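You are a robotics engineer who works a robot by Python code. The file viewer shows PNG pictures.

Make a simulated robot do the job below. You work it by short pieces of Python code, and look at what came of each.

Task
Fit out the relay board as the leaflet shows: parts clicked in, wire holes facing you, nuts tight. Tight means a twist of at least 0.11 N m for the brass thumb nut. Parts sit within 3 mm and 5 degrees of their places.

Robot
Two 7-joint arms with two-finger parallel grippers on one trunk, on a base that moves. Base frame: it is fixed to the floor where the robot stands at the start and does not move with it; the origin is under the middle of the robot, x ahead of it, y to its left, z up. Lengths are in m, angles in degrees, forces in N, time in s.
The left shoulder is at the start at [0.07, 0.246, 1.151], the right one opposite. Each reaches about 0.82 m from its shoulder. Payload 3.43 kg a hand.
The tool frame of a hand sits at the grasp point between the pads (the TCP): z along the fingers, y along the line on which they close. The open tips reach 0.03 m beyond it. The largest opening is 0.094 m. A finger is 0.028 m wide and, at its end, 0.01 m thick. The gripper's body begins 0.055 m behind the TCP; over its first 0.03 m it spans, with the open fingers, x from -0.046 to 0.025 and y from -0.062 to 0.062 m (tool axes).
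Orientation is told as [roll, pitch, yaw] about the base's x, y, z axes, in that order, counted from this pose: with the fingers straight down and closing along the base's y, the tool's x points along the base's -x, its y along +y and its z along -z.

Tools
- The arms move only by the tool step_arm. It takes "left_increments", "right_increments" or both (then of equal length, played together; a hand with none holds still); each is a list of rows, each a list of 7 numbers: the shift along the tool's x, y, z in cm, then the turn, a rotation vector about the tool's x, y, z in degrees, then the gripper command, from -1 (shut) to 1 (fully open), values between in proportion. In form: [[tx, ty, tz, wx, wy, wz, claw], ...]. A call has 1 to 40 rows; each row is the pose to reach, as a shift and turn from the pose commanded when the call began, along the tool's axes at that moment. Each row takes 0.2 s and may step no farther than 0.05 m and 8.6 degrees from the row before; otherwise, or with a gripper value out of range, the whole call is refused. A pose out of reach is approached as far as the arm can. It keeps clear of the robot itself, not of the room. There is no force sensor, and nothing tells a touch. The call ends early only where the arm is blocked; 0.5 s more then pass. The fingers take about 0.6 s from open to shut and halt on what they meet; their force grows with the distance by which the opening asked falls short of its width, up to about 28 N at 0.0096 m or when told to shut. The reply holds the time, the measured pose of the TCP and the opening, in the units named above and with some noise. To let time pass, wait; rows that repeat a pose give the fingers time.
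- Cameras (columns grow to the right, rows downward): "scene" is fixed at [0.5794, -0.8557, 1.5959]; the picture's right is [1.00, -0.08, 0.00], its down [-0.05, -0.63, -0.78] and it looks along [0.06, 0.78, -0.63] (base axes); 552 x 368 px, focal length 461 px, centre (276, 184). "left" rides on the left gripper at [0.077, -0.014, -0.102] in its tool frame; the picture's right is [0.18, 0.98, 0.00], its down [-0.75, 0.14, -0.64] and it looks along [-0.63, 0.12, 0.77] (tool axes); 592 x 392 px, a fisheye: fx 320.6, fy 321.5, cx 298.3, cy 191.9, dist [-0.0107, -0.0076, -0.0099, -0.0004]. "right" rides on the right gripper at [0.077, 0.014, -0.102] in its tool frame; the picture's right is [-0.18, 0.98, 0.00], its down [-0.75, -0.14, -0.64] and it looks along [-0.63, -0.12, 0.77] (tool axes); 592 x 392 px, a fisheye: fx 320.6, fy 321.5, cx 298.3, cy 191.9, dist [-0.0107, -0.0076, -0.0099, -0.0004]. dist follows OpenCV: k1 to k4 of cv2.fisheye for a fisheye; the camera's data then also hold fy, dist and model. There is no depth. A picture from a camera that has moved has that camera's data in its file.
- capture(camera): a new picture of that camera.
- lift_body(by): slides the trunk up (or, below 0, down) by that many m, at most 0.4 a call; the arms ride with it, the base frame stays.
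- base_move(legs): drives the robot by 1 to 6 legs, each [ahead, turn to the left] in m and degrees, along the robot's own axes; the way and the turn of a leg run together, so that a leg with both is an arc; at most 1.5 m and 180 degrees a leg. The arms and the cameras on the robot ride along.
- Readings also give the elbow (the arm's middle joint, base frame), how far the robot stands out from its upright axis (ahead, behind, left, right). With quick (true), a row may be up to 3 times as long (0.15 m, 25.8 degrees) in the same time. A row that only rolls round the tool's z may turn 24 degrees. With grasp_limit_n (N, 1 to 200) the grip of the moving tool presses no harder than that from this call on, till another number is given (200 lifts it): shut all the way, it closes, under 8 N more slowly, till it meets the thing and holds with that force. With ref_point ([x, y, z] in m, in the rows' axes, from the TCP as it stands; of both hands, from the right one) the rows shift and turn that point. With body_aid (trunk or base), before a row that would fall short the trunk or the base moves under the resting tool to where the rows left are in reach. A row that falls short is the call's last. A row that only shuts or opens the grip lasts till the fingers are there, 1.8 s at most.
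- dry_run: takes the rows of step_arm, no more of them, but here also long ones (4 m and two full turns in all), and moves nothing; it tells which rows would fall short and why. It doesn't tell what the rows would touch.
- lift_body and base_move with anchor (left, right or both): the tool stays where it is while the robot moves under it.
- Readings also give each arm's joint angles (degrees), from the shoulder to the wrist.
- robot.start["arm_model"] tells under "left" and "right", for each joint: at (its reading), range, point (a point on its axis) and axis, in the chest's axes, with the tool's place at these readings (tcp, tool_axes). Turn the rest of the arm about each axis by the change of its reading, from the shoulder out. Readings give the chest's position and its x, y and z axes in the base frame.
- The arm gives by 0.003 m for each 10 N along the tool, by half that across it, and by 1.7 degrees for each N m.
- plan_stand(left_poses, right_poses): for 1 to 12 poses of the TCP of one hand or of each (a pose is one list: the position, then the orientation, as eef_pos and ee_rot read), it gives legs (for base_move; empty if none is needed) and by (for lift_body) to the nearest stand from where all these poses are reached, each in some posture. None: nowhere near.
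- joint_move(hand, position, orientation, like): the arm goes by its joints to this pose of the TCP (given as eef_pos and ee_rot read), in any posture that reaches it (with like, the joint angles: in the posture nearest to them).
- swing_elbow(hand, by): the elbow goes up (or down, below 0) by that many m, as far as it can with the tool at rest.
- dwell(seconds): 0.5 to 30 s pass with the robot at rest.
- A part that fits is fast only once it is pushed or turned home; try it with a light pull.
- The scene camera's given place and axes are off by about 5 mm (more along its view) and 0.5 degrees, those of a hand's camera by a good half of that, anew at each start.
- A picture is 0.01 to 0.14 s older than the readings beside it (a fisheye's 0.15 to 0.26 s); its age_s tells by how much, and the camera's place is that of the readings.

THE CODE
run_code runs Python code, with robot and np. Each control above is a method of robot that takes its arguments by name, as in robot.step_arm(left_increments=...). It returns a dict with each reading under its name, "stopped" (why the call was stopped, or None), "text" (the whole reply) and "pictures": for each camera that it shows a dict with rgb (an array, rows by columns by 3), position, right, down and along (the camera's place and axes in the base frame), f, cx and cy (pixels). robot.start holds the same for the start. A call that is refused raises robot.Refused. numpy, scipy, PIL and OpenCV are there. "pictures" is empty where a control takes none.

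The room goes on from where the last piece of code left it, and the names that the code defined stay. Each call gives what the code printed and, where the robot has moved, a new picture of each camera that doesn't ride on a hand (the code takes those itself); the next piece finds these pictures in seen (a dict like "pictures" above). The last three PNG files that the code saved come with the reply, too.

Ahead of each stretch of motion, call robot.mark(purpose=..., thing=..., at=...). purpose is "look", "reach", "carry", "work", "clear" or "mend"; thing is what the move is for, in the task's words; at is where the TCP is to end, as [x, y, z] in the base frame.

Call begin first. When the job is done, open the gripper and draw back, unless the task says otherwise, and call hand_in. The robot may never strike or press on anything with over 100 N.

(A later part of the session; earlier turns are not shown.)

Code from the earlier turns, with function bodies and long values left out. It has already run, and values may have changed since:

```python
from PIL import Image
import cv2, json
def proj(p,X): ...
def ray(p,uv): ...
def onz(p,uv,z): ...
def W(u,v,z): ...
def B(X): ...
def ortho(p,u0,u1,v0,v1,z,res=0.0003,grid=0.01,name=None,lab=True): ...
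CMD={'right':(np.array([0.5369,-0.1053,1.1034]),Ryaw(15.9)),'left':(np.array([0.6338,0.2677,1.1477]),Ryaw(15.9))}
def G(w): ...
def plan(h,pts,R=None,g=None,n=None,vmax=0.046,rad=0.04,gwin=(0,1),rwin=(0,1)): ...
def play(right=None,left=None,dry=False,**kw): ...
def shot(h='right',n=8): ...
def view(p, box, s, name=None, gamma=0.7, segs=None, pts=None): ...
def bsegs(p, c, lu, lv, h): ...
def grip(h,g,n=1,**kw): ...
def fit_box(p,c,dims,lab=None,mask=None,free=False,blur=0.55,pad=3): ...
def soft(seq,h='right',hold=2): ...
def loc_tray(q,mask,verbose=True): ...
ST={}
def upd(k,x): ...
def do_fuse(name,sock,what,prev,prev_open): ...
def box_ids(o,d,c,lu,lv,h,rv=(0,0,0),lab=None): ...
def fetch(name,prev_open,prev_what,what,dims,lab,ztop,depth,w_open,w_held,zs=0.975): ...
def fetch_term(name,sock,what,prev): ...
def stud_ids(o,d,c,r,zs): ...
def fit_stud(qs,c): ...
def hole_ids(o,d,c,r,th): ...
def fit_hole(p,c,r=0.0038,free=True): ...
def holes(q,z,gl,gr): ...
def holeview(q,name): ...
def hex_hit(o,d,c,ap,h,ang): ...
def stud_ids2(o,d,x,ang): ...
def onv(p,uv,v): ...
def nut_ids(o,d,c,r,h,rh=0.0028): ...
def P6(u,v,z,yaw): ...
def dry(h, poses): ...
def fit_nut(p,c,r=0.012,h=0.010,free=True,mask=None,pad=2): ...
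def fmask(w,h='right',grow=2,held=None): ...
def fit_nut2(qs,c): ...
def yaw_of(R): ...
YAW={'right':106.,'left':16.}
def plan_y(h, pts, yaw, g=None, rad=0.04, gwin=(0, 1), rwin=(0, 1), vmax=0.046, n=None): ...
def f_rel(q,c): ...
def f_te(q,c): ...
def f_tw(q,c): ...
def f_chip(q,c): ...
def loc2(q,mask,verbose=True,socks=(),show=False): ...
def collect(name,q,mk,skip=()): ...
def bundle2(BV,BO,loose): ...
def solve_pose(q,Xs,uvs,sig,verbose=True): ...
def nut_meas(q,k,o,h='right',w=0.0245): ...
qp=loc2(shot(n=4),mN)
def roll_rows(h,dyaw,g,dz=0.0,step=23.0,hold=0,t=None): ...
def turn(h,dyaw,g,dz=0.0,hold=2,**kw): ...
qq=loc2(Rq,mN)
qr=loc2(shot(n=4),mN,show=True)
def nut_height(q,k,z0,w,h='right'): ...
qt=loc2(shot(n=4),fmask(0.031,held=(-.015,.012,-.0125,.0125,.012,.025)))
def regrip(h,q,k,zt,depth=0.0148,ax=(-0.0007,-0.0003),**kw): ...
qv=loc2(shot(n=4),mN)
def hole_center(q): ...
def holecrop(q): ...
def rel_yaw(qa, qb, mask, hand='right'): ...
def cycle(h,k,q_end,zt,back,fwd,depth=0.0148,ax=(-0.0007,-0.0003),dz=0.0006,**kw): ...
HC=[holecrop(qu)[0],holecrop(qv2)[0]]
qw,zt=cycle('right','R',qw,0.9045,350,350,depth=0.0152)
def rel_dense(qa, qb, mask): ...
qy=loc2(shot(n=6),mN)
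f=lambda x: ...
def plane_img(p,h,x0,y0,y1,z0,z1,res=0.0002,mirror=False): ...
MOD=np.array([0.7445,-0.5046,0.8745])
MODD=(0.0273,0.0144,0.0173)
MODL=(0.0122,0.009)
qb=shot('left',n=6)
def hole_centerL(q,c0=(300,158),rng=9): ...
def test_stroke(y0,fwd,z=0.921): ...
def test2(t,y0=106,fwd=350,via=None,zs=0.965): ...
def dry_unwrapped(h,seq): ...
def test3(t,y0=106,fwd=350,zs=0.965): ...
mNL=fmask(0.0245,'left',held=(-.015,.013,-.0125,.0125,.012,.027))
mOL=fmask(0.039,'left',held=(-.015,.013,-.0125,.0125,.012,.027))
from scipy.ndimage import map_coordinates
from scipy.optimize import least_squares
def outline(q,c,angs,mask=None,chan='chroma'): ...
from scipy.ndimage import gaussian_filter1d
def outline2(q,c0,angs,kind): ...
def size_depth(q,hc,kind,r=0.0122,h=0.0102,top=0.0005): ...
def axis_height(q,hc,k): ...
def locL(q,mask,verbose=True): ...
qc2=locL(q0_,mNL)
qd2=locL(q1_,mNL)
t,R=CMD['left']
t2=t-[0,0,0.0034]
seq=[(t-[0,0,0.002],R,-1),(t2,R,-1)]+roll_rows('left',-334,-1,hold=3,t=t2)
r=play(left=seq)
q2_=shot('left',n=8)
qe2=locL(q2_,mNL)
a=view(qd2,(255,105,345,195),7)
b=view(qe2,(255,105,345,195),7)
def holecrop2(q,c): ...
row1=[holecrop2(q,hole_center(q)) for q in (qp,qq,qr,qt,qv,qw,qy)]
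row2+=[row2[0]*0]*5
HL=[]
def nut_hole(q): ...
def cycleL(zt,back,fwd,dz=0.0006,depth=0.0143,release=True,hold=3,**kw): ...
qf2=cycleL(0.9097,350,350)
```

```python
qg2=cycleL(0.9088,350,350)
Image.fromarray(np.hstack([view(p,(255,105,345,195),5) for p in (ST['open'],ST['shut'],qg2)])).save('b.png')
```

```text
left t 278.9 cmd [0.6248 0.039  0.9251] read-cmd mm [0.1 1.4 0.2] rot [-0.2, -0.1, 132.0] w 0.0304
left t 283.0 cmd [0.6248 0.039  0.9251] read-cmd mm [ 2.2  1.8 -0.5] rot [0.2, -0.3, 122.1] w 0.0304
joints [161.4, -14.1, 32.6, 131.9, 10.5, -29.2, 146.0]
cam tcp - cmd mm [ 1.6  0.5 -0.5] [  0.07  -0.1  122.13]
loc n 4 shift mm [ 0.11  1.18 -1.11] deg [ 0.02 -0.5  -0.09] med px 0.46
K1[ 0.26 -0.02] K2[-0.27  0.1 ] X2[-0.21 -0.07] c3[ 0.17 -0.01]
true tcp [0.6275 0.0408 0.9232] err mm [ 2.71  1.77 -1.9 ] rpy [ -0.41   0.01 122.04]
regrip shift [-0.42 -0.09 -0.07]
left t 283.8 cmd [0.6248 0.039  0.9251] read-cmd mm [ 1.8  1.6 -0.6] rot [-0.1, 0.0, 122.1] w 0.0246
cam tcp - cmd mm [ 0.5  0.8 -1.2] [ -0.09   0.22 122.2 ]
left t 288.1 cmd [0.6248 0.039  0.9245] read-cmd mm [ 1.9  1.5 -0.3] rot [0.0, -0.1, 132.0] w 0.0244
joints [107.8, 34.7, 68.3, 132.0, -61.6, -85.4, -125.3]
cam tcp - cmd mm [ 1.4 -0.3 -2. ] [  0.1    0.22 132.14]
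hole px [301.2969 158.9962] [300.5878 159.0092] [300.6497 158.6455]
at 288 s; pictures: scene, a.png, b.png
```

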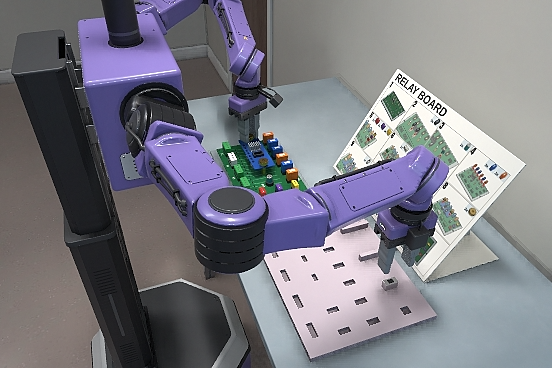

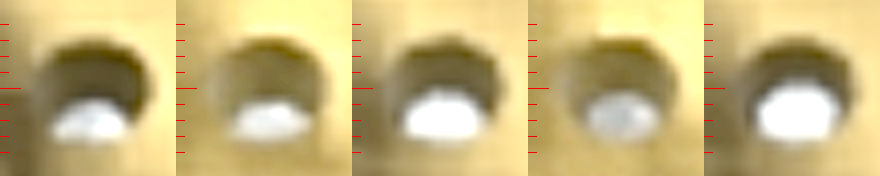

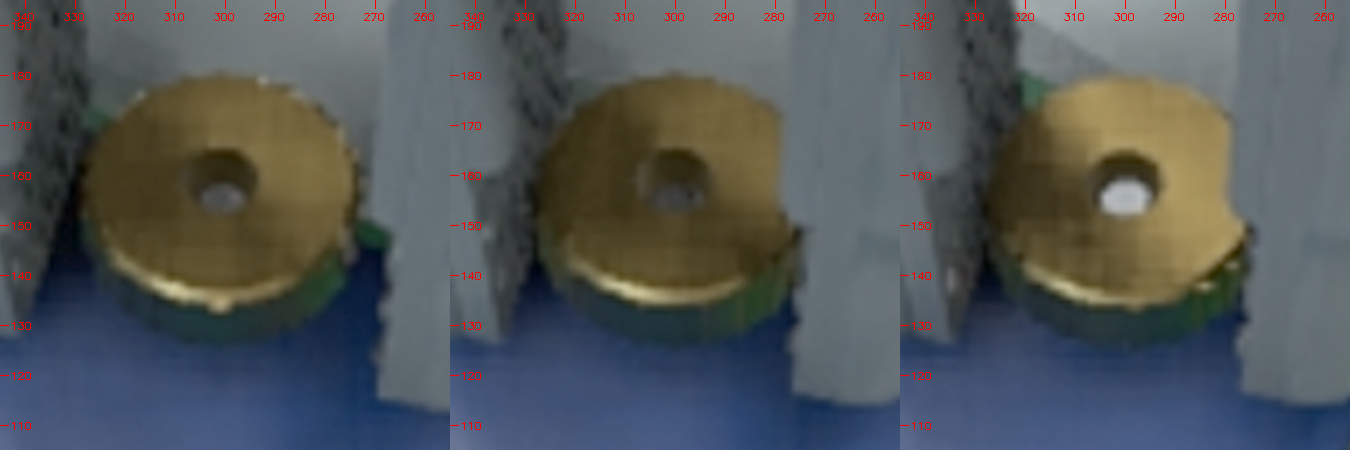

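```python
qh2=cycleL(0.9079,350,350,hold=4)
Image.fromarray(np.hstack([view(p,(255,105,345,195),5) for p in (ST['open'],ST['shut'],qh2)])).save('b.png')
qg2l=locL(qg2,mNL); qh2l=locL(qh2,mNL)
print('yaw lag against the stroke before:',rel_dense(qg2l,qh2,mNL))
```

```text
left t 288.7 cmd [0.6248 0.039  0.9245] read-cmd mm [ 2.2  1.3 -0.4] rot [0.0, -0.1, 132.0] w 0.0313
left t 292.8 cmd [0.6248 0.039  0.9245] read-cmd mm [ 2.8  0.1 -1.2] rot [0.2, -0.3, 122.1] w 0.0313
joints [160.7, -13.2, 32.9, 131.9, 7.4, -29.0, 148.6]
cam tcp - cmd mm [ 0.3  0.6 -0.6] [  0.2    0.01 122.18]
loc n 4 shift mm [ 1.    0.64 -0.74] deg [ 0.02 -0.6  -0.11] med px 0.44
K1[ 0.24 -0.02] K2[-0.26  0.1 ] X2[-0.22 -0.07] c3[ 0.17 -0.01]
true tcp [0.6274 0.0404 0.9227] err mm [ 2.54  1.34 -1.73] rpy [ -0.37   0.16 122.07]
regrip shift [-0.25  0.39 -0.54]
left t 293.8 cmd [0.6246 0.0394 0.9239] read-cmd mm [ 1.4  1.2 -0. ] rot [0.1, -0.2, 122.0] w 0.0233
cam tcp - cmd mm [ 1.4  0.4 -0.5] [  0.13  -0.08 122.03]
left t 298.3 cmd [0.6246 0.0394 0.9233] read-cmd mm [ 1.2  1.3 -1.7] rot [-0.1, 0.0, 132.1] w 0.0235
joints [107.1, 34.8, 68.4, 132.1, -62.2, -85.9, -124.8]
cam tcp - cmd mm [ 1.6  1.7 -2.1] [ -0.13   0.14 132.2 ]
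hole px [300.5449 158.8823] [301.1196 157.5026] [300.8717 157.7774]
loc n 4 shift mm [1.53 2.85 0.18] deg [-0.22  0.03  0.15] med px 0.89
K1[0.03 0.04] X2[-0.49 -0.56] X3[-0.05  0.43] c3[ 0.45 -0.27]
true tcp [0.6275 0.041  0.9224] err mm [ 2.69  2.01 -2.06] rpy [  0.23   0.4  132.29]
loc n 4 shift mm [1.46 1.08 0.22] deg [-0.29  0.1   0.14] med px 0.96
K1[0.03 0.05] X2[-0.41 -0.52] X3[-0.1   0.48] c3[ 0.44 -0.3 ]
true tcp [0.6273 0.0416 0.9213] err mm [ 2.68  2.15 -2.06] rpy [  0.1    0.36 132.33]
loc n 30 shift mm [-0.52 -0.11 -1.  ] deg [ 0.26 -0.17  0.03] med px 0.11
motion deg [ 0.264 -0.171  0.034] mm [-0.25  0.34 -0.86]
yaw lag against the stroke before: 0.034058722484614
at 298 s; pictures: scene, a.png, b.png
```

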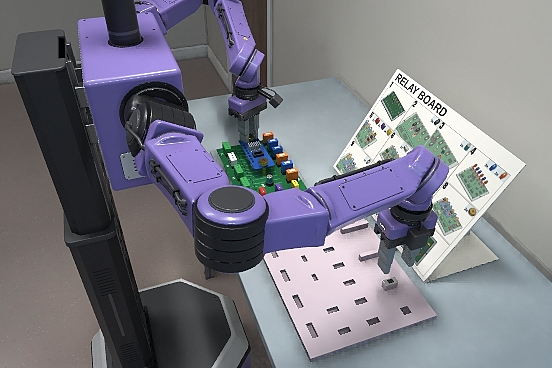

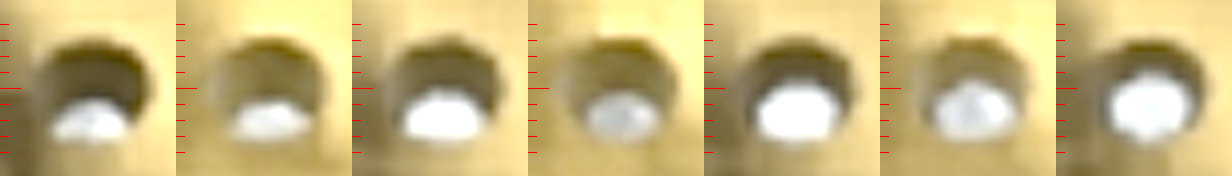

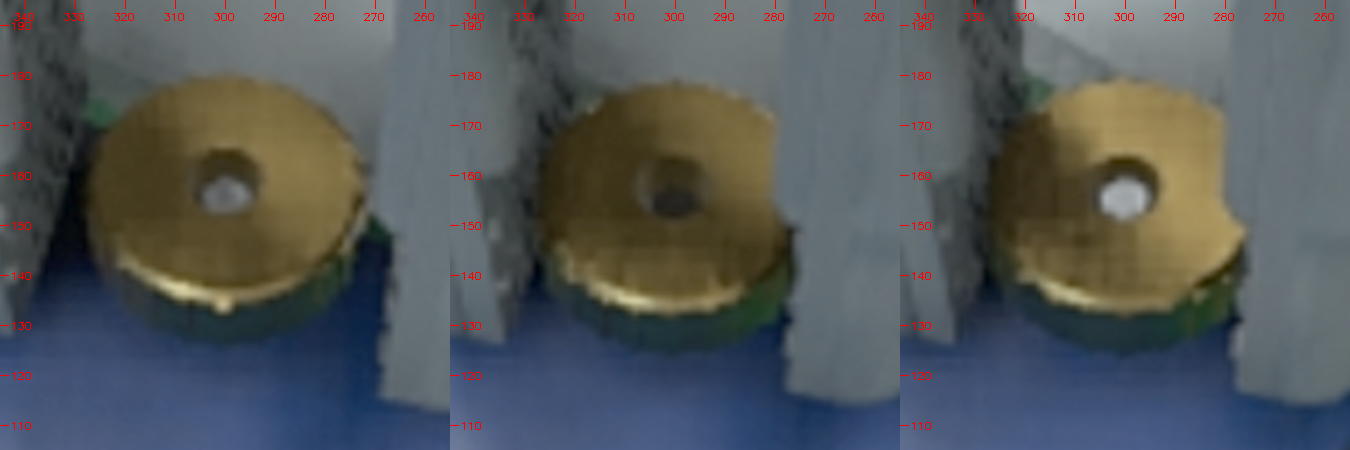

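```python
qi2=cycleL(0.9070,230,230,dz=0.0003,hold=4,grasp_limit_n=20)
Image.fromarray(np.hstack([view(p,(255,105,345,195),5) for p in (ST['open'],ST['shut'],qi2)])).save('b.png')
dy=rel_dense(qh2l,qi2,mNL); print('yaw lag against the free stroke',dy,'-> twist N m',dy/1.7)
```

```text
left t 299.2 cmd [0.6246 0.0394 0.9233] read-cmd mm [0.1 1.6 0.4] rot [-0.1, 0.0, 132.2] w 0.0313
left t 302.3 cmd [0.6246 0.0394 0.9233] read-cmd mm [ 3.4  1.4 -0.1] rot [0.0, -0.2, 1.9] w 0.0313
joints [144.9, 8.4, 40.0, 132.1, -41.8, -41.2, 74.5]
cam tcp - cmd mm [ 1.9  1.7 -1.6] [-0.01 -0.    2.01]
loc n 6 shift mm [-0.41  1.61  0.41] deg [-0.12 -0.01  0.03] med px 0.25
K1[-0.14  0.12] K6[-0.02 -0.03] X3[-0.08  0.18] c1[-0.01 -0.  ] c2[ 0.09 -0.08] c3[ 0.09 -0.12]
true tcp [0.6261 0.0425 0.9221] err mm [ 1.5   3.12 -1.2 ] rpy [-0.12 -0.04  2.04]
regrip shift [ 0.03 -1.66 -0.83]
left t 302.9 cmd [0.6246 0.0377 0.9225] read-cmd mm [1.2 3.  0.7] rot [0.1, -0.1, 2.0] w 0.0242
cam tcp - cmd mm [ 1.1  2.9 -0.1] [ 0.19 -0.09  2.02]
left t 306.4 cmd [0.6246 0.0377 0.9222] read-cmd mm [1.1 2.5 0.6] rot [-0.3, -0.1, 132.0] w 0.0232
joints [106.5, 34.4, 68.5, 131.9, -62.9, -85.9, -124.4]
cam tcp - cmd mm [ 2.   2.  -0.3] [ -0.25   0.16 132.08]
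hole px [297.8286 157.7689] [301.0781 158.6589] [300.6233 160.4509]
loc n 30 shift mm [-0.04 -0.84 -0.52] deg [-0.08 -0.26  0.06] med px 0.22
motion deg [-0.084 -0.261  0.058] mm [ 0.36 -1.04 -0.82]
yaw lag against the free stroke 0.05818281316358442 -> twist N m 0.03422518421387319
at 306 s; pictures: scene, a.png, b.png
```

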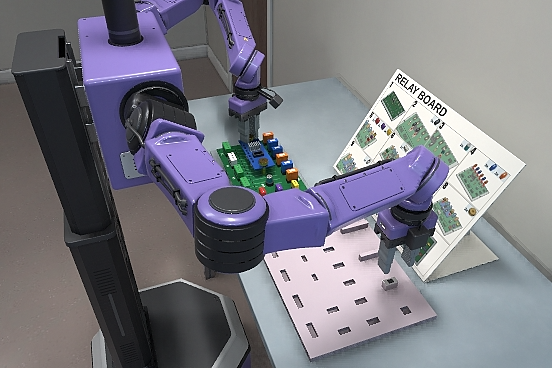

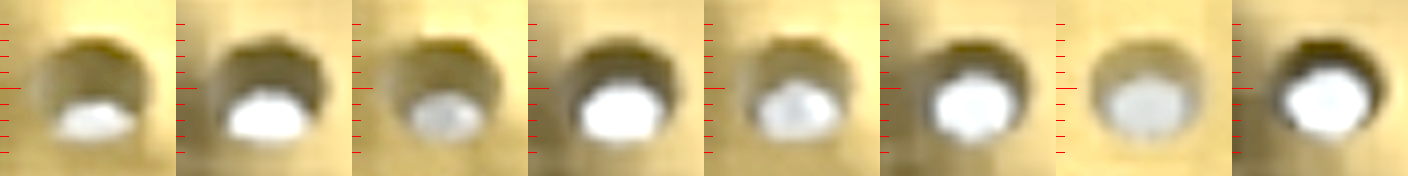

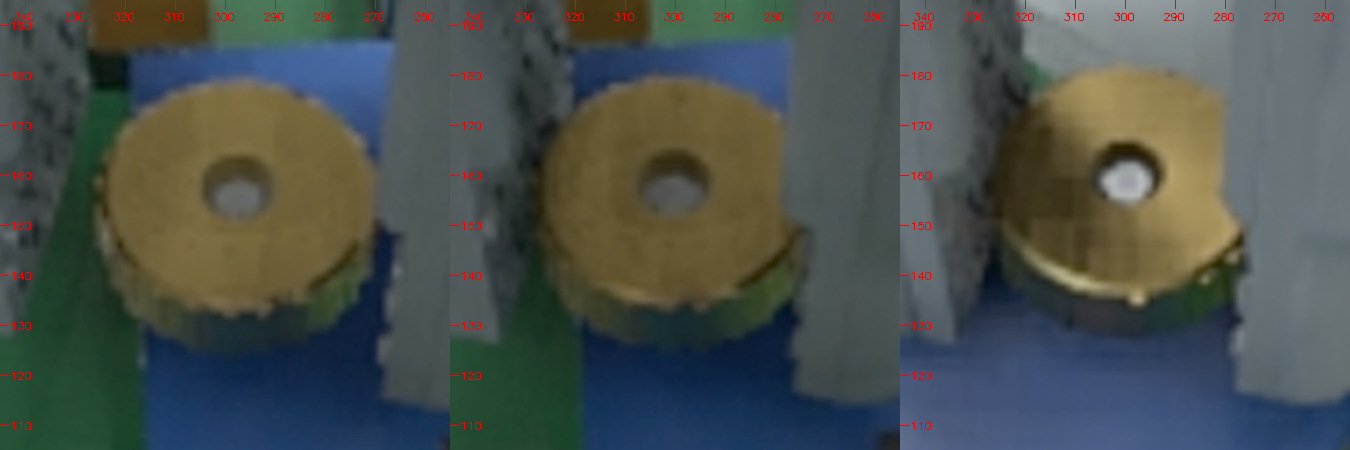

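```python
qi2b=shot('left',n=16)
def rim(q,hc,depth=0.0138):
    d=ray(q,hc); dt=q['R'].T@d; o=q['R'].T@(q['position']-q['t']); c=o+dt*(depth-o[2])/dt[2]
    a=np.radians(np.arange(-180,180,0.4)); rows=[]
    path=[(r,0) for r in np.arange(0.0100,0.0122,0.0001)]+[(0.0122,z) for z in np.arange(0,0.009,0.0001)]
    near=np.array([[ (c+np.stack([r*np.cos(a),r*np.sin(a),z+0*a],-1))] for r,z in path])[:,0]
    flat=np.array([c+np.stack([r*np.cos(a),r*np.sin(a),0.0005+0*a],-1) for r in np.arange(0.0100,0.014,0.0001)])
    out=[]
    for X in (flat,near):
        uv=proj(q,X@q['R'].T+q['t']).astype(np.float32); out.append(cv2.remap(q['rgb'],uv[...,0],uv[...,1],cv2.INTER_CUBIC))
    return out
ims=[]
for q in (qh2,ST['open'],ST['shut'],qi2b):
    f,n=rim(q,nut_hole(q)); f=np.roll(f,450,1)
    im=np.vstack([f[:,250:650],n[:,250:650]]); im=np.clip(255*(im/200.)**0.6,0,255).astype(np.uint8)
    im=cv2.resize(im,None,fx=3,fy=1.6,interpolation=cv2.INTER_CUBIC)
    for k in range(-75,76,15): x=int((k+80)/0.4*3); cv2.line(im,(x,58),(x,70),(255,0,0),1)
    ims.append(im)
Image.fromarray(np.vstack(ims)).save('a.png')
```

```text
cam tcp - cmd mm [ 2.   2.  -0.3] [ -0.25   0.16 132.08]
at 306 s; pictures: a.png
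```

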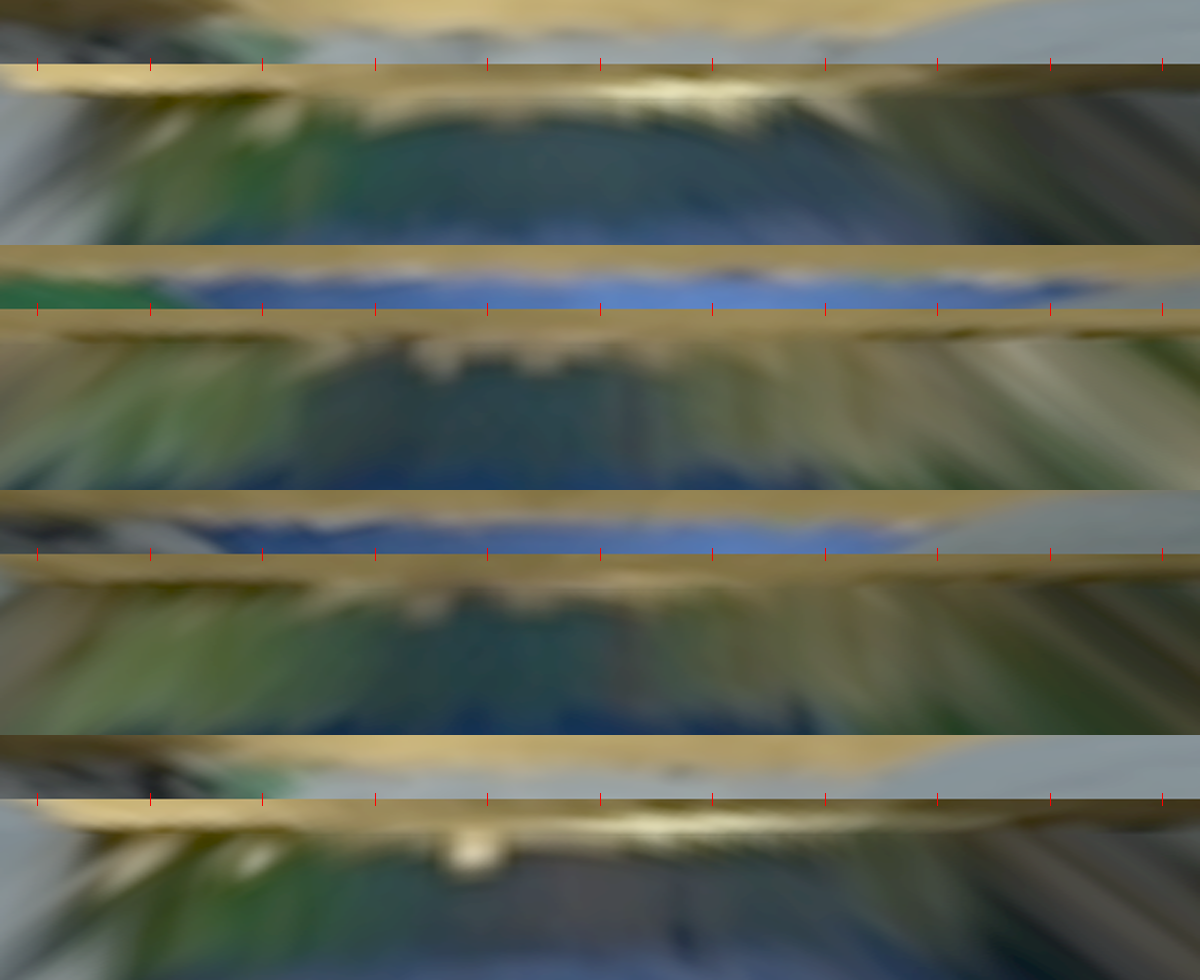

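```python
seq=roll_rows('left',-37.5,-1,hold=3); print(dry_unwrapped('left',seq))
robot.mark(purpose='work',thing='second brass thumb nut: tighten',at=CMD['left'][0].tolist())
r=turn('left',-37.5,-1,hold=3); print(r["left joints allow a turn about the tool's z of"])
qj2a=shot('left',n=1); qj2=shot('left',n=14)
def rims(qs,name='a.png'):
    ims=[]
    for q in qs:
        f,n=rim(q,nut_hole(q)); f=np.roll(f,450,1)
        im=np.vstack([f[:,250:650],n[:70,250:650]]); im=np.clip(255*(im/200.)**0.6,0,255).astype(np.uint8)
        im=cv2.resize(im,None,fx=3,fy=1.6,interpolation=cv2.INTER_CUBIC)
        for k in range(-75,76,15): x=int((k+80)/0.4*3); cv2.line(im,(x,58),(x,70),(255,0,0),1)
        ims.append(im)
    Image.fromarray(np.vstack(ims)).save(name)
rims([qe2,qf2,qg2,qh2,qi2b,qj2]); print(nut_hole(qi2b),nut_hole(qj2))
HL.append(holecrop2(qj2,nut_hole(qj2))); Image.fromarray(np.hstack(HL[-6:]+[holecrop2(qy,hole_center(qy))])).save('b.png')
qk2=locL(qj2,mNL)
view(qj2,(235,95,365,205),7,'c.png')
```

```text
every row is in reach
left t 307.7 cmd [0.6246 0.0377 0.9222] read-cmd mm [1.6 2.3 0. ] rot [0.0, -0.2, 94.7] w 0.0232
joints [101.6, 36.1, 73.0, 131.9, -62.6, -91.2, -159.8]
[20.0, -360.0]
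cam tcp - cmd mm [ 2.1  1.3 -0.1] [ 0.07 -0.05 94.86]
cam tcp - cmd mm [ 2.1  1.3 -0.1] [ 0.07 -0.05 94.86]
[300.6432 160.4771] [299.4153 160.2156]
loc n 8 shift mm [-0.87  1.03 -0.89] deg [-0.15 -0.35 -0.26] med px 0.28
K1[ 0.39 -0.12] K2[ 0.07 -0.03] K3[-0.12  0.1 ] X1[-0.64 -0.13] c0[-0.05 -0.04] c1[-0.08 -0.02] c2[0.06 0.08] c3[0.11 0.1 ]
true tcp [0.6268 0.0398 0.921 ] err mm [ 2.22  2.08 -1.22] rpy [-0.3   0.04 94.6 ]
at 308 s; pictures: scene, a.png, b.png, c.png
```

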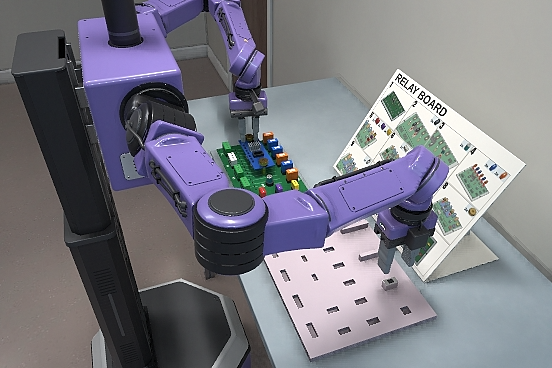

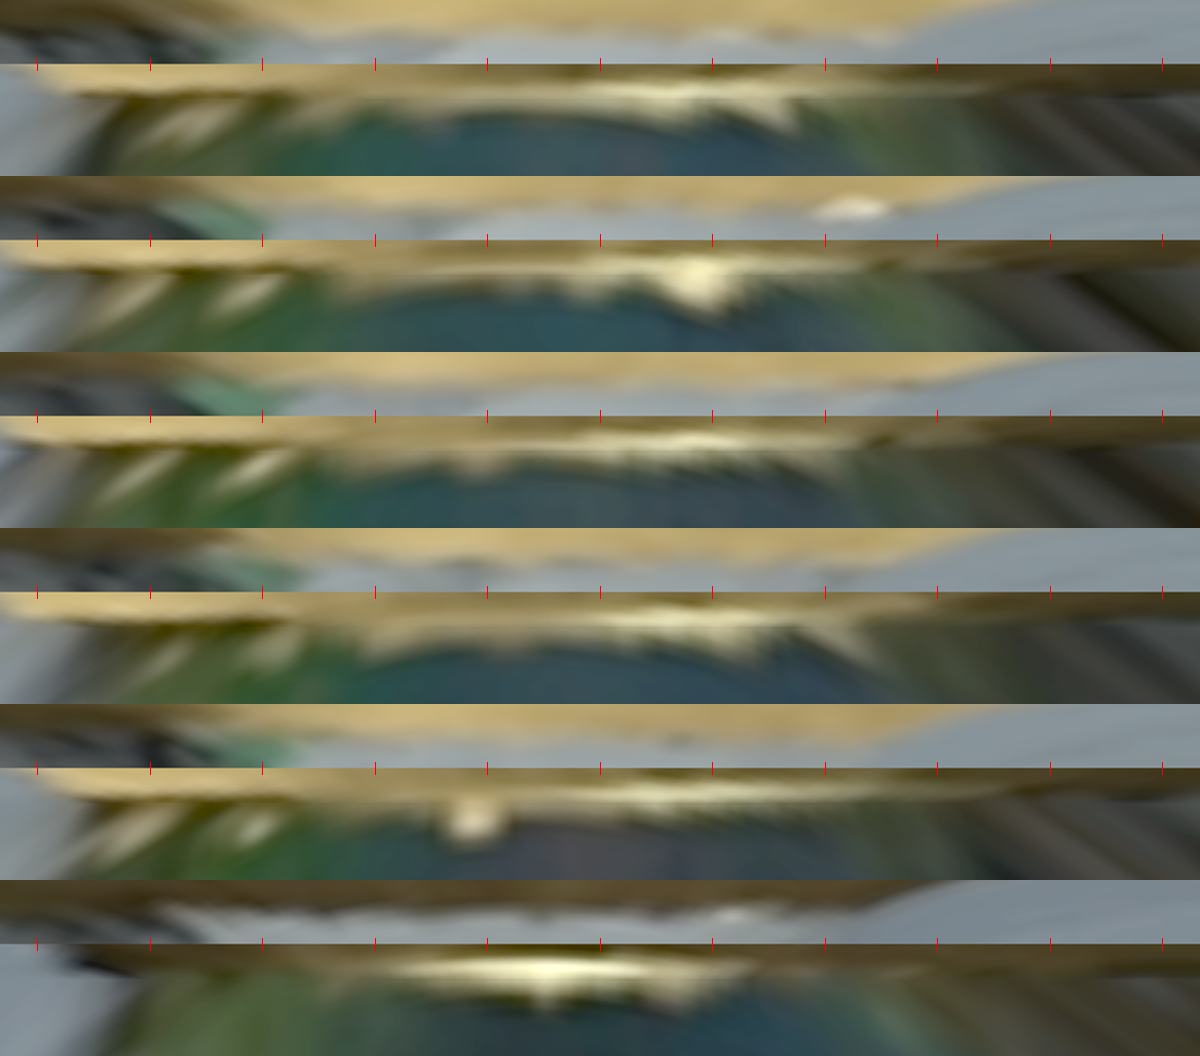

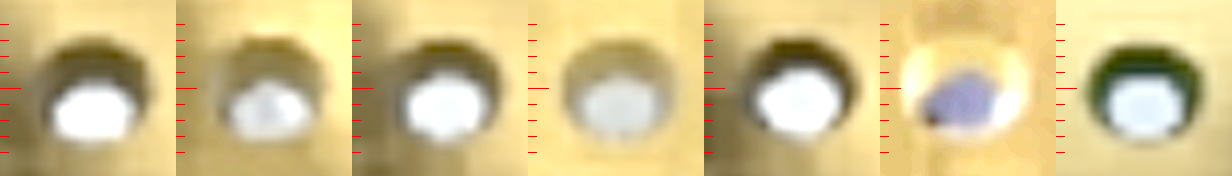

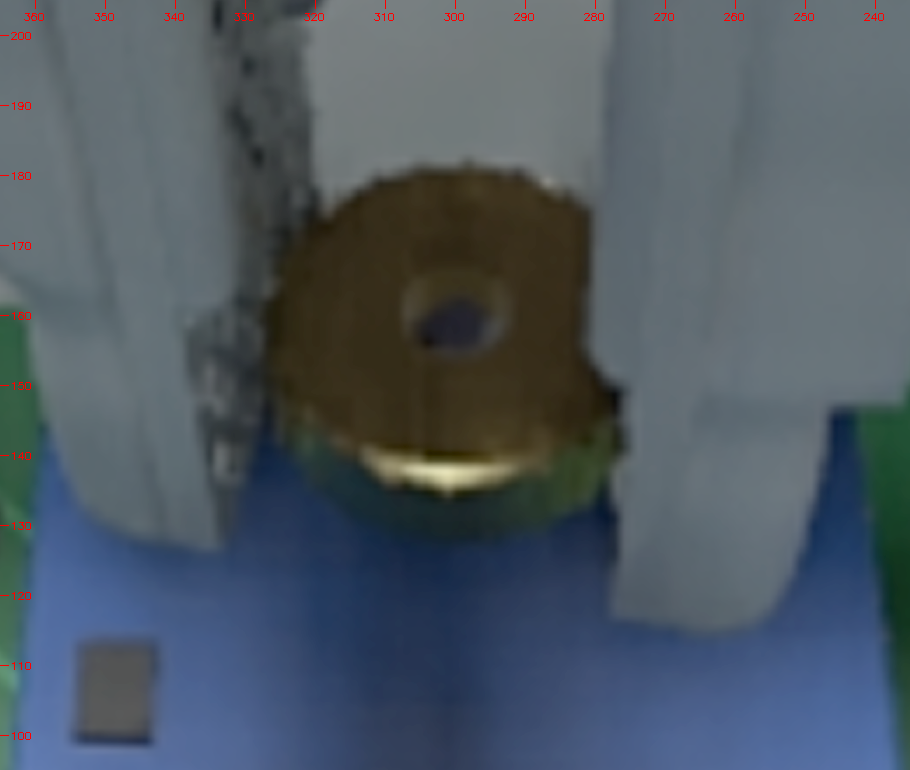

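```python
import matplotlib; matplotlib.use('Agg'); import matplotlib.pyplot as plt
```

```text
Traceback (most recent call last):
  File "code120", line 1, in <module>
    import matplotlib; matplotlib.use('Agg'); import matplotlib.pyplot as plt
    ^^^^^^^^^^^^^^^^^
ModuleNotFoundError: No module named 'matplotlib'
at 308 s; pictures: none, as the robot has not moved
```

```python
def far_phase(q,x0=300.1):
    im=q['rgb'].astype(np.float32); g=-im[...,2]; hc=nut_hole(q); xs=np.arange(284,316,0.5); e=[]
    for x in xs:
        y0=hc[1]+21-(x-x0)**2*0.015; ys=np.arange(y0-4,y0+4,0.05)
        p=map_coordinates(g,[ys,np.full_like(ys,x)],order=3); lo,hi=p[-15:].mean(),p[:15].mean()
        e.append(ys[0]+0.05*np.sum(np.clip((p-lo)/(hi-lo),0,1)))
    e=np.array(e); ang=np.arcsin((xs-x0)/25.6); A=np.stack([np.ones_like(xs),xs-x0,(xs-x0)**2,(xs-x0)**4,np.cos(24*ang),np.sin(24*ang)],1)
    c,*_=np.linalg.lstsq(A,e,rcond=None); res=e-A[:,:4]@c[:4]
    return np.degrees(np.arctan2(c[5],c[4]))/24%15,np.hypot(c[4],c[5]),np.std(e-A@c),xs,res
im=np.full((7*110,700,3),255,np.uint8)
for i,(n_,q) in enumerate((('held, before turning',qd2),('end 1',qe2),('end 2',qf2),('end 3',qg2),('end 4',qh2),('end 5',qi2b),('after 37.5',qj2))):
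    ph,amp,sd,xs,res=far_phase(q); print(n_,'phase deg',round(ph,1),'amp',round(amp,2),'sd',round(sd,2))
    cv2.polylines(im,[np.stack([(xs-283)*20,55+i*110-res*80],1).astype(np.int32)],False,(0,0,0),2); cv2.putText(im,n_,(5,15+i*110),0,0.45,(255,0,0),1)
Image.fromarray(im).save('a.png')
Image.fromarray(np.vstack([np.hstack([view(p,(275,168,325,190),13,gamma=0.6),view(p,(275,124,325,146),13,gamma=0.5)]) for p in (qi2b,qj2)])).save('b.png')
```

```text
held, before turning phase deg 14.1 amp 0.05 sd 0.22
end 1 phase deg 12.6 amp 0.18 sd 0.37
end 2 phase deg 11.0 amp 0.07 sd 0.41
end 3 phase deg 5.8 amp 0.21 sd 0.32
end 4 phase deg 3.9 amp 0.13 sd 0.48
end 5 phase deg 1.7 amp 0.09 sd 0.21
after 37.5 phase deg 8.8 amp 0.23 sd 0.22
at 308 s; pictures: a.png, b.png
```

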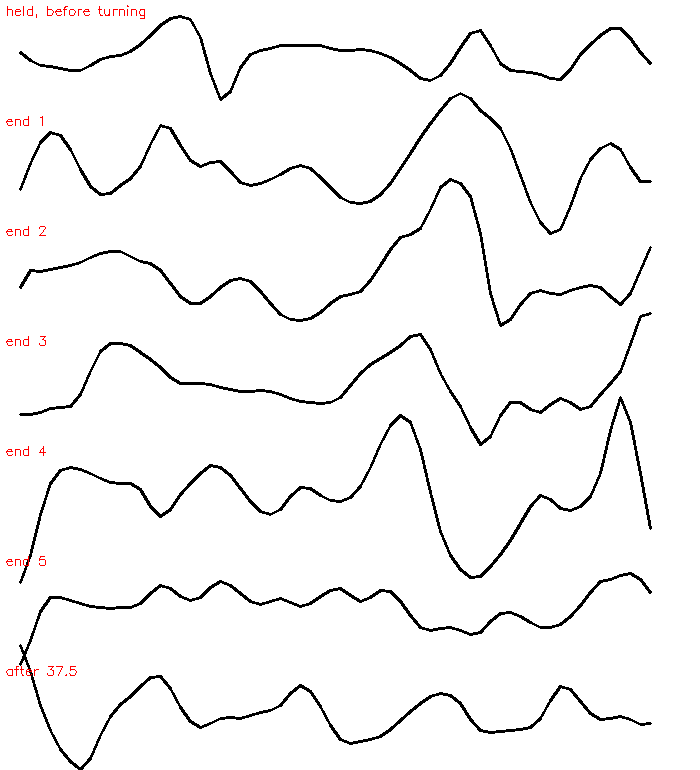

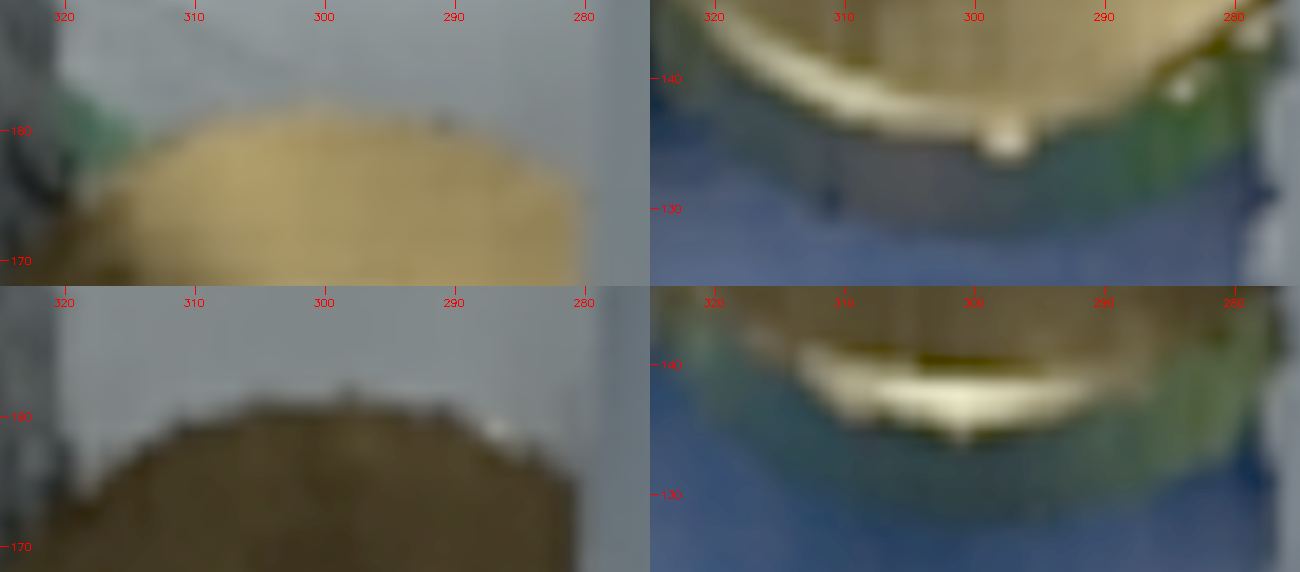

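```python
qm0=shot('right',n=6); view(qm0,(0,0,592,392),2,'a.png',gamma=0.9)
m42=fmask(0.042)
try:
    qm1=loc_tray(qm0,m42)
except Exception as e: print(repr(e)); qm1=qm0
x,e,im=fit_box(qm1,MOD,MODD,MODL,m42); print('module',x,e)
x,e,im=fit_box(qm1,MOD,MODD,MODL,m42,free=True); print('module free',x,e)
b=B(CMD['left'][0])
for yw in (-265.5,-235,-205):
    seqL=plan_y('left',[W(b[0],b[1],1.03),W(0.66,0.28,1.05)],yw,1.0,rad=0.06,gwin=(0.3,0.9),rwin=(0.2,1))
    print(yw,len(seqL),play(left=seqL,dry=True))
```

```text
cam tcp - cmd mm [ 1.9  2.  -2.3] [  0.18   0.3  -73.69]
loc n 9 shift mm [1.02 0.21 1.99] deg [ 0.09 -0.06 -0.05] med px 0.14
['pic0', 'pic1', 'prel3', 'prel4', 'pfu2', 'pte1', 'pte2', 'pte3', 'pcell'] err mm [ 2.98  2.35 -0.5 ] rpy [  0.24   0.39 -73.74]
module [ 0.7447 -0.5044] 13.630673288233247
module free [ 0.7447 -0.5044  0.0265  0.014   0.0173  0.012   0.009 ] 11.366918092714487
-265.5 10 left hand would fall short: row 9, 10 (row 9: joint 3, 7 at its end (1 is at the shoulder); short by 0.009 m and 0.0 degrees; another posture of the arm reaches the last pose; with body_aid the robot looks for a place from which the rows are in reach)
-235 10 every row is in reach
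-205 12 every row is in reach
at 308 s; pictures: scene, a.png
```

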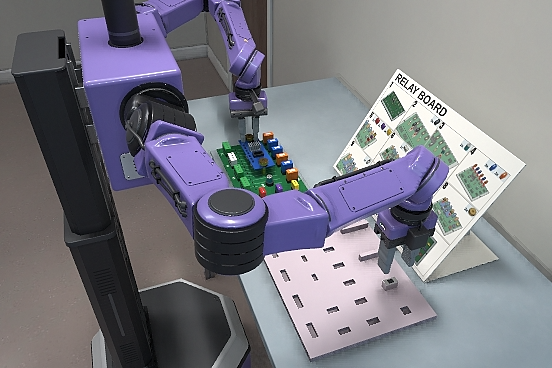

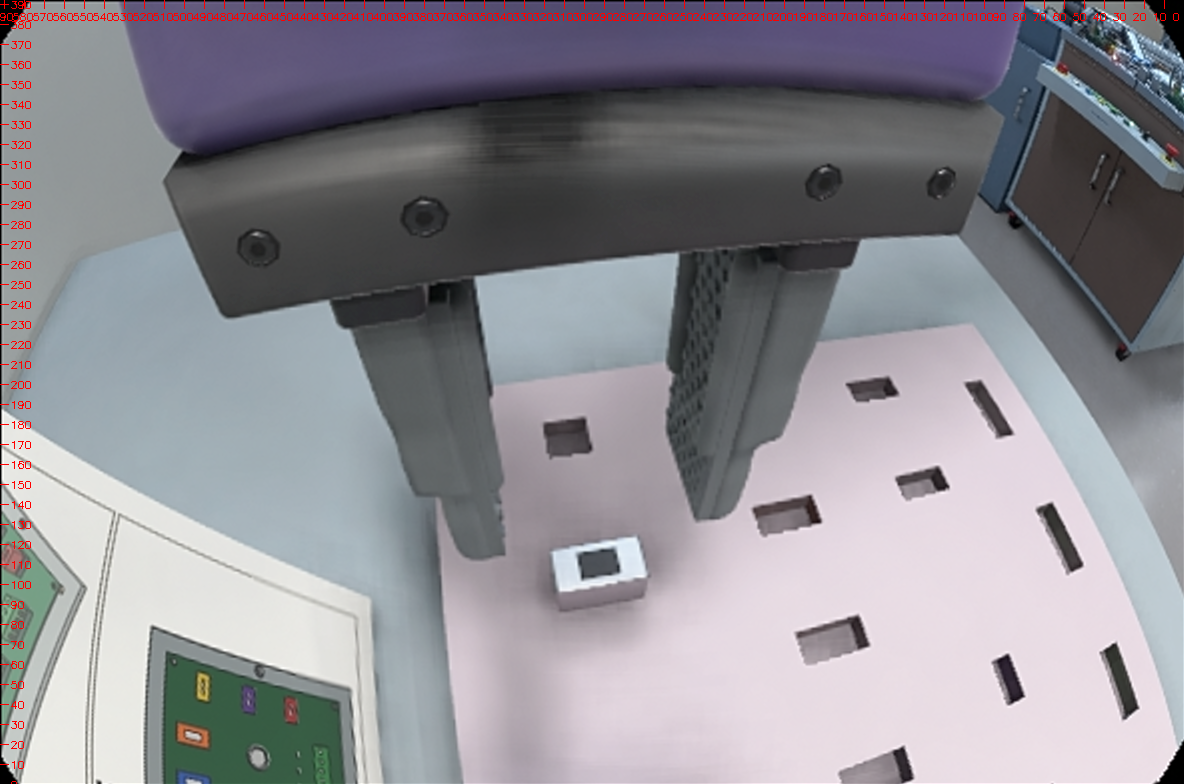

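```python
b=B(CMD['left'][0]); parkL=W(0.66,0.28,1.05)
robot.mark(purpose='clear',thing='second brass thumb nut',at=parkL.tolist())
grip('left',G(0.032)); qrel=shot('left',n=8)
tR=np.array([0.7447,-0.5044,MOD[2]+0.0115])-qm1['err']
seqL=plan_y('left',[W(b[0],b[1],1.03),parkL],-225,1.0,rad=0.06,gwin=(0.3,0.9),rwin=(0.2,1))
seqR=soft(plan('right',[W(*tR)],n=7),'right',2)
print(play(left=seqL,right=seqR,dry=True))
robot.mark(purpose='reach',thing='grey module on the tray',at=W(*tR).tolist())
r=play(left=seqL,right=seqR); YAW['left']=-225.0
qn1=loc_tray(shot(n=4),m42); x,e,im=fit_box(qn1,MOD,MODD,MODL,fmask(0.042,grow=0)); print('module',x,e)
print('module - tcp mm',np.round((np.r_[x,MOD[2]]-B(qn1['t']))*1000,2))
view(qn1,(215,85,385,215),6,'a.png',segs=bsegs(qn1,np.r_[x,MOD[2]],*MODD))
try: dy=rel_dense(qk2,qrel,mOL); print('spring-back',dy)
except Exception as e: print(repr(e))
Image.fromarray(np.vstack([np.hstack([view(p,(275,168,325,190),13,gamma=0.6),view(p,(275,124,325,146),13,gamma=0.5)]) for p in (qj2,qrel)])).save('b.png')
```

```text
left t 308.3 cmd [0.6246 0.0377 0.9222] read-cmd mm [ 1.7  0.8 -0.3] rot [0.0, -0.2, 94.8] w 0.0321
cam tcp - cmd mm [ 1.4  2.3 -1.9] [ 0.05 -0.06 94.82]
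every row is in reach
right t 310.8 cmd [ 0.7417 -0.5067  0.8865] read-cmd mm [ 2.2  1.5 -1.6] rot [0.1, 0.1, -73.7] w 0.0419
left t 310.8 cmd [0.66 0.28 1.05] read-cmd mm [-0.7  2.   0.5] rot [0.1, 0.1, 134.7] w 0.0925
cam tcp - cmd mm [ 2.8  1.9 -1.4] [  0.23   0.25 -73.71]
loc n 7 shift mm [0.63 0.31 1.04] deg [0.16 0.01 0.01] med px 0.1
['pic0', 'pic1', 'prel3', 'pfu2', 'pte2', 'pte3', 'pcell'] err mm [ 3.41  2.49 -0.56] rpy [  0.22   0.41 -73.7 ]
module [ 0.7446 -0.5043] 19.238021914333547
module - tcp mm [ -0.53  -0.09 -11.43]
loc n 25 shift mm [-0.78  0.08 -0.09] deg [ 0.02 -0.02  0.06] med px 0.16
motion deg [ 0.019 -0.018  0.063] mm [-0.84  0.11 -0.06]
spring-back 0.06343260917388031
at 311 s; pictures: scene, a.png, b.png
```

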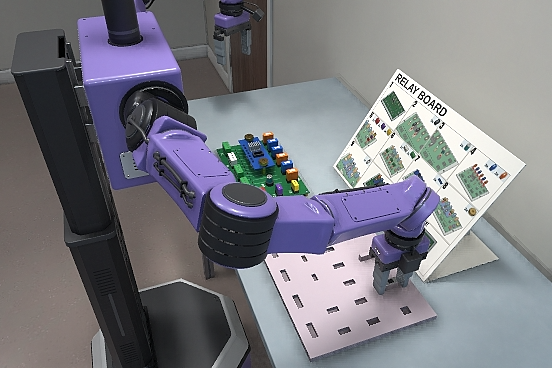

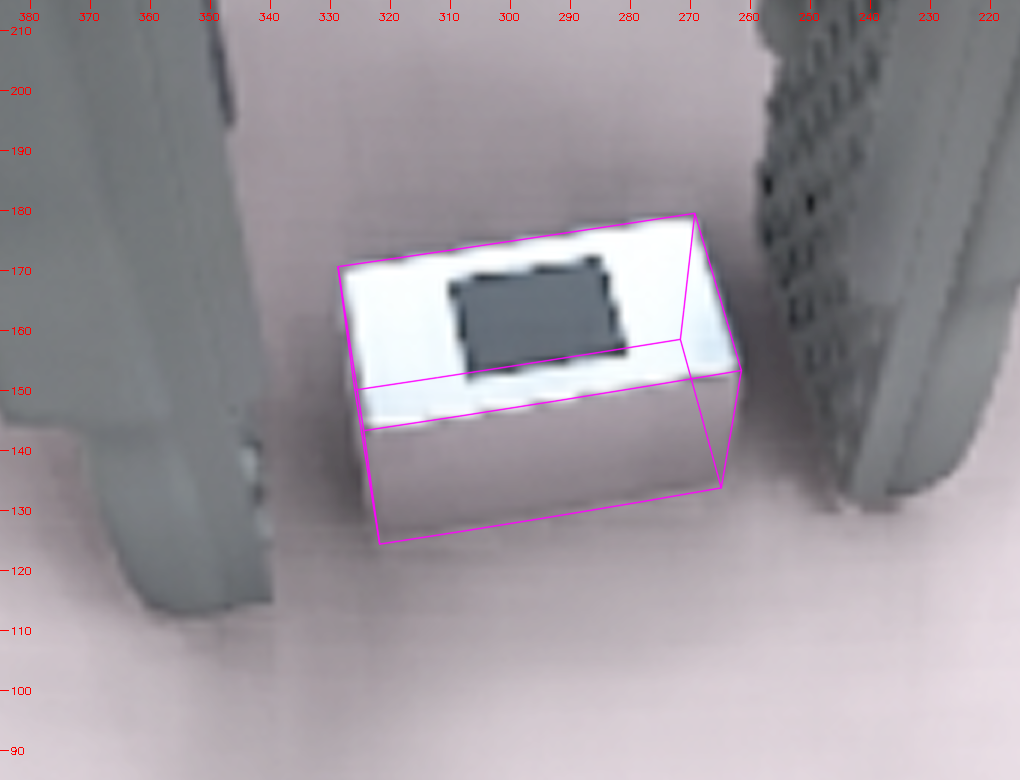

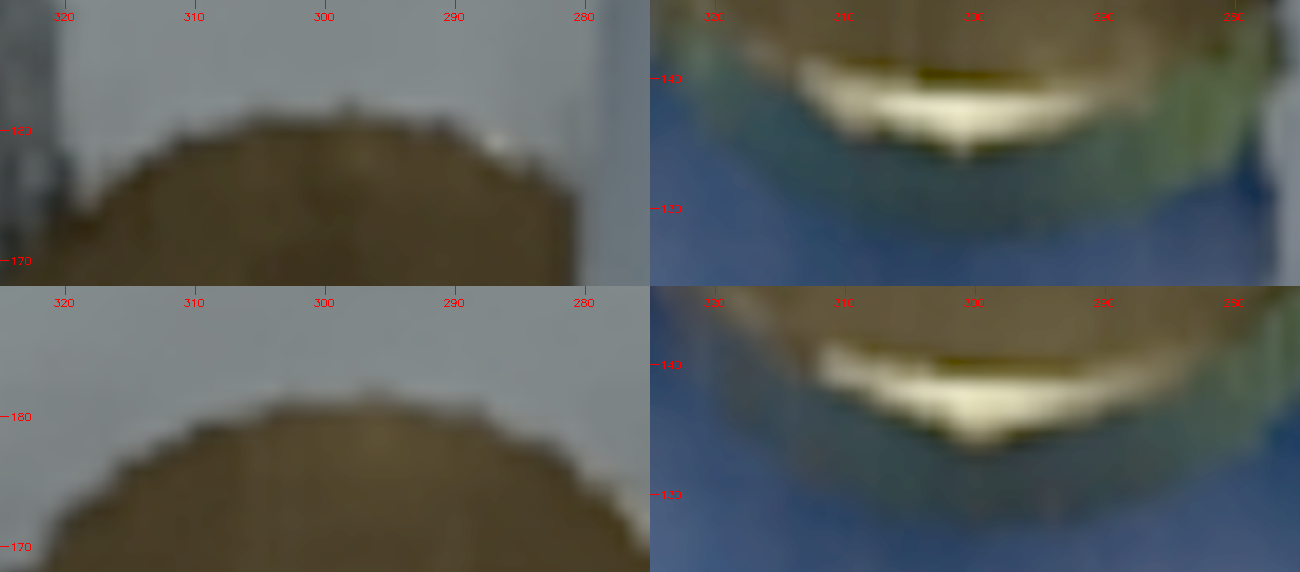

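```python
def stud_gap(q):
    # centre of the stud's bright top and of the hole's far edge along the picture's vertical
    hc=nut_hole(q); g=q['rgb'].astype(np.float32); ys=np.arange(hc[1]-9,hc[1]+10,0.05)
    pr=lambda ch:np.mean([map_coordinates(g[...,ch],[ys,np.full_like(ys,300.2+k)],order=3) for k in(-2,-1,0,1,2)],0)
    b=gaussian_filter1d(pr(2),8,order=1); r_=gaussian_filter1d(pr(0),8,order=1)
    far=ys[np.argmin(b)]; near=ys[np.argmax(b)]; hf=ys[np.argmax(np.where(ys>hc[1]+3,r_,-9))]
    return np.round([hc[1],hf,far,near,hf-far,hc[1]-far],2)
for n_,q in (('end1',qe2),('end2',qf2),('end3',qg2),('end4',qh2),('end5',qi2b)): print(n_,stud_gap(q))
def top_world(q,yaw_res=0.00007):
    c=B(onz(q,nut_hole(q),0.9068)); im=ortho(q,c[0]-.0145,c[0]+.0145,c[1]-.0145,c[1]+.0145,0.9066,res=yaw_res,grid=0).astype(np.float32)
    g=np.log(im[...,:2].mean(-1)+8); hp=cv2.GaussianBlur(g,(0,0),2)-cv2.GaussianBlur(g,(0,0),14)
    return np.clip(255*(im/200)**0.6,0,255).astype(np.uint8)[:410,:410],np.repeat(np.clip(128+hp*1100,0,255).astype(np.uint8)[...,None],3,2)[:410,:410]
T_=[top_world(q) for q in (ST['open'],qi2b,qj2,qrel)]
Image.fromarray(np.vstack([np.hstack([t[0] for t in T_]),np.hstack([t[1] for t in T_])])).save('a.png')
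```

```text
end1 [160.11 166.31 158.26 153.91   8.05   1.85]
end2 [158.51 164.96 157.01 152.41   7.95   1.5 ]
end3 [158.65 165.15 158.55 152.45   6.6    0.1 ]
end4 [157.78 163.88 158.73 163.88   5.15  -0.95]
end5 [160.48 166.68 162.48 155.28   4.2   -2.  ]
at 311 s; pictures: a.png
```

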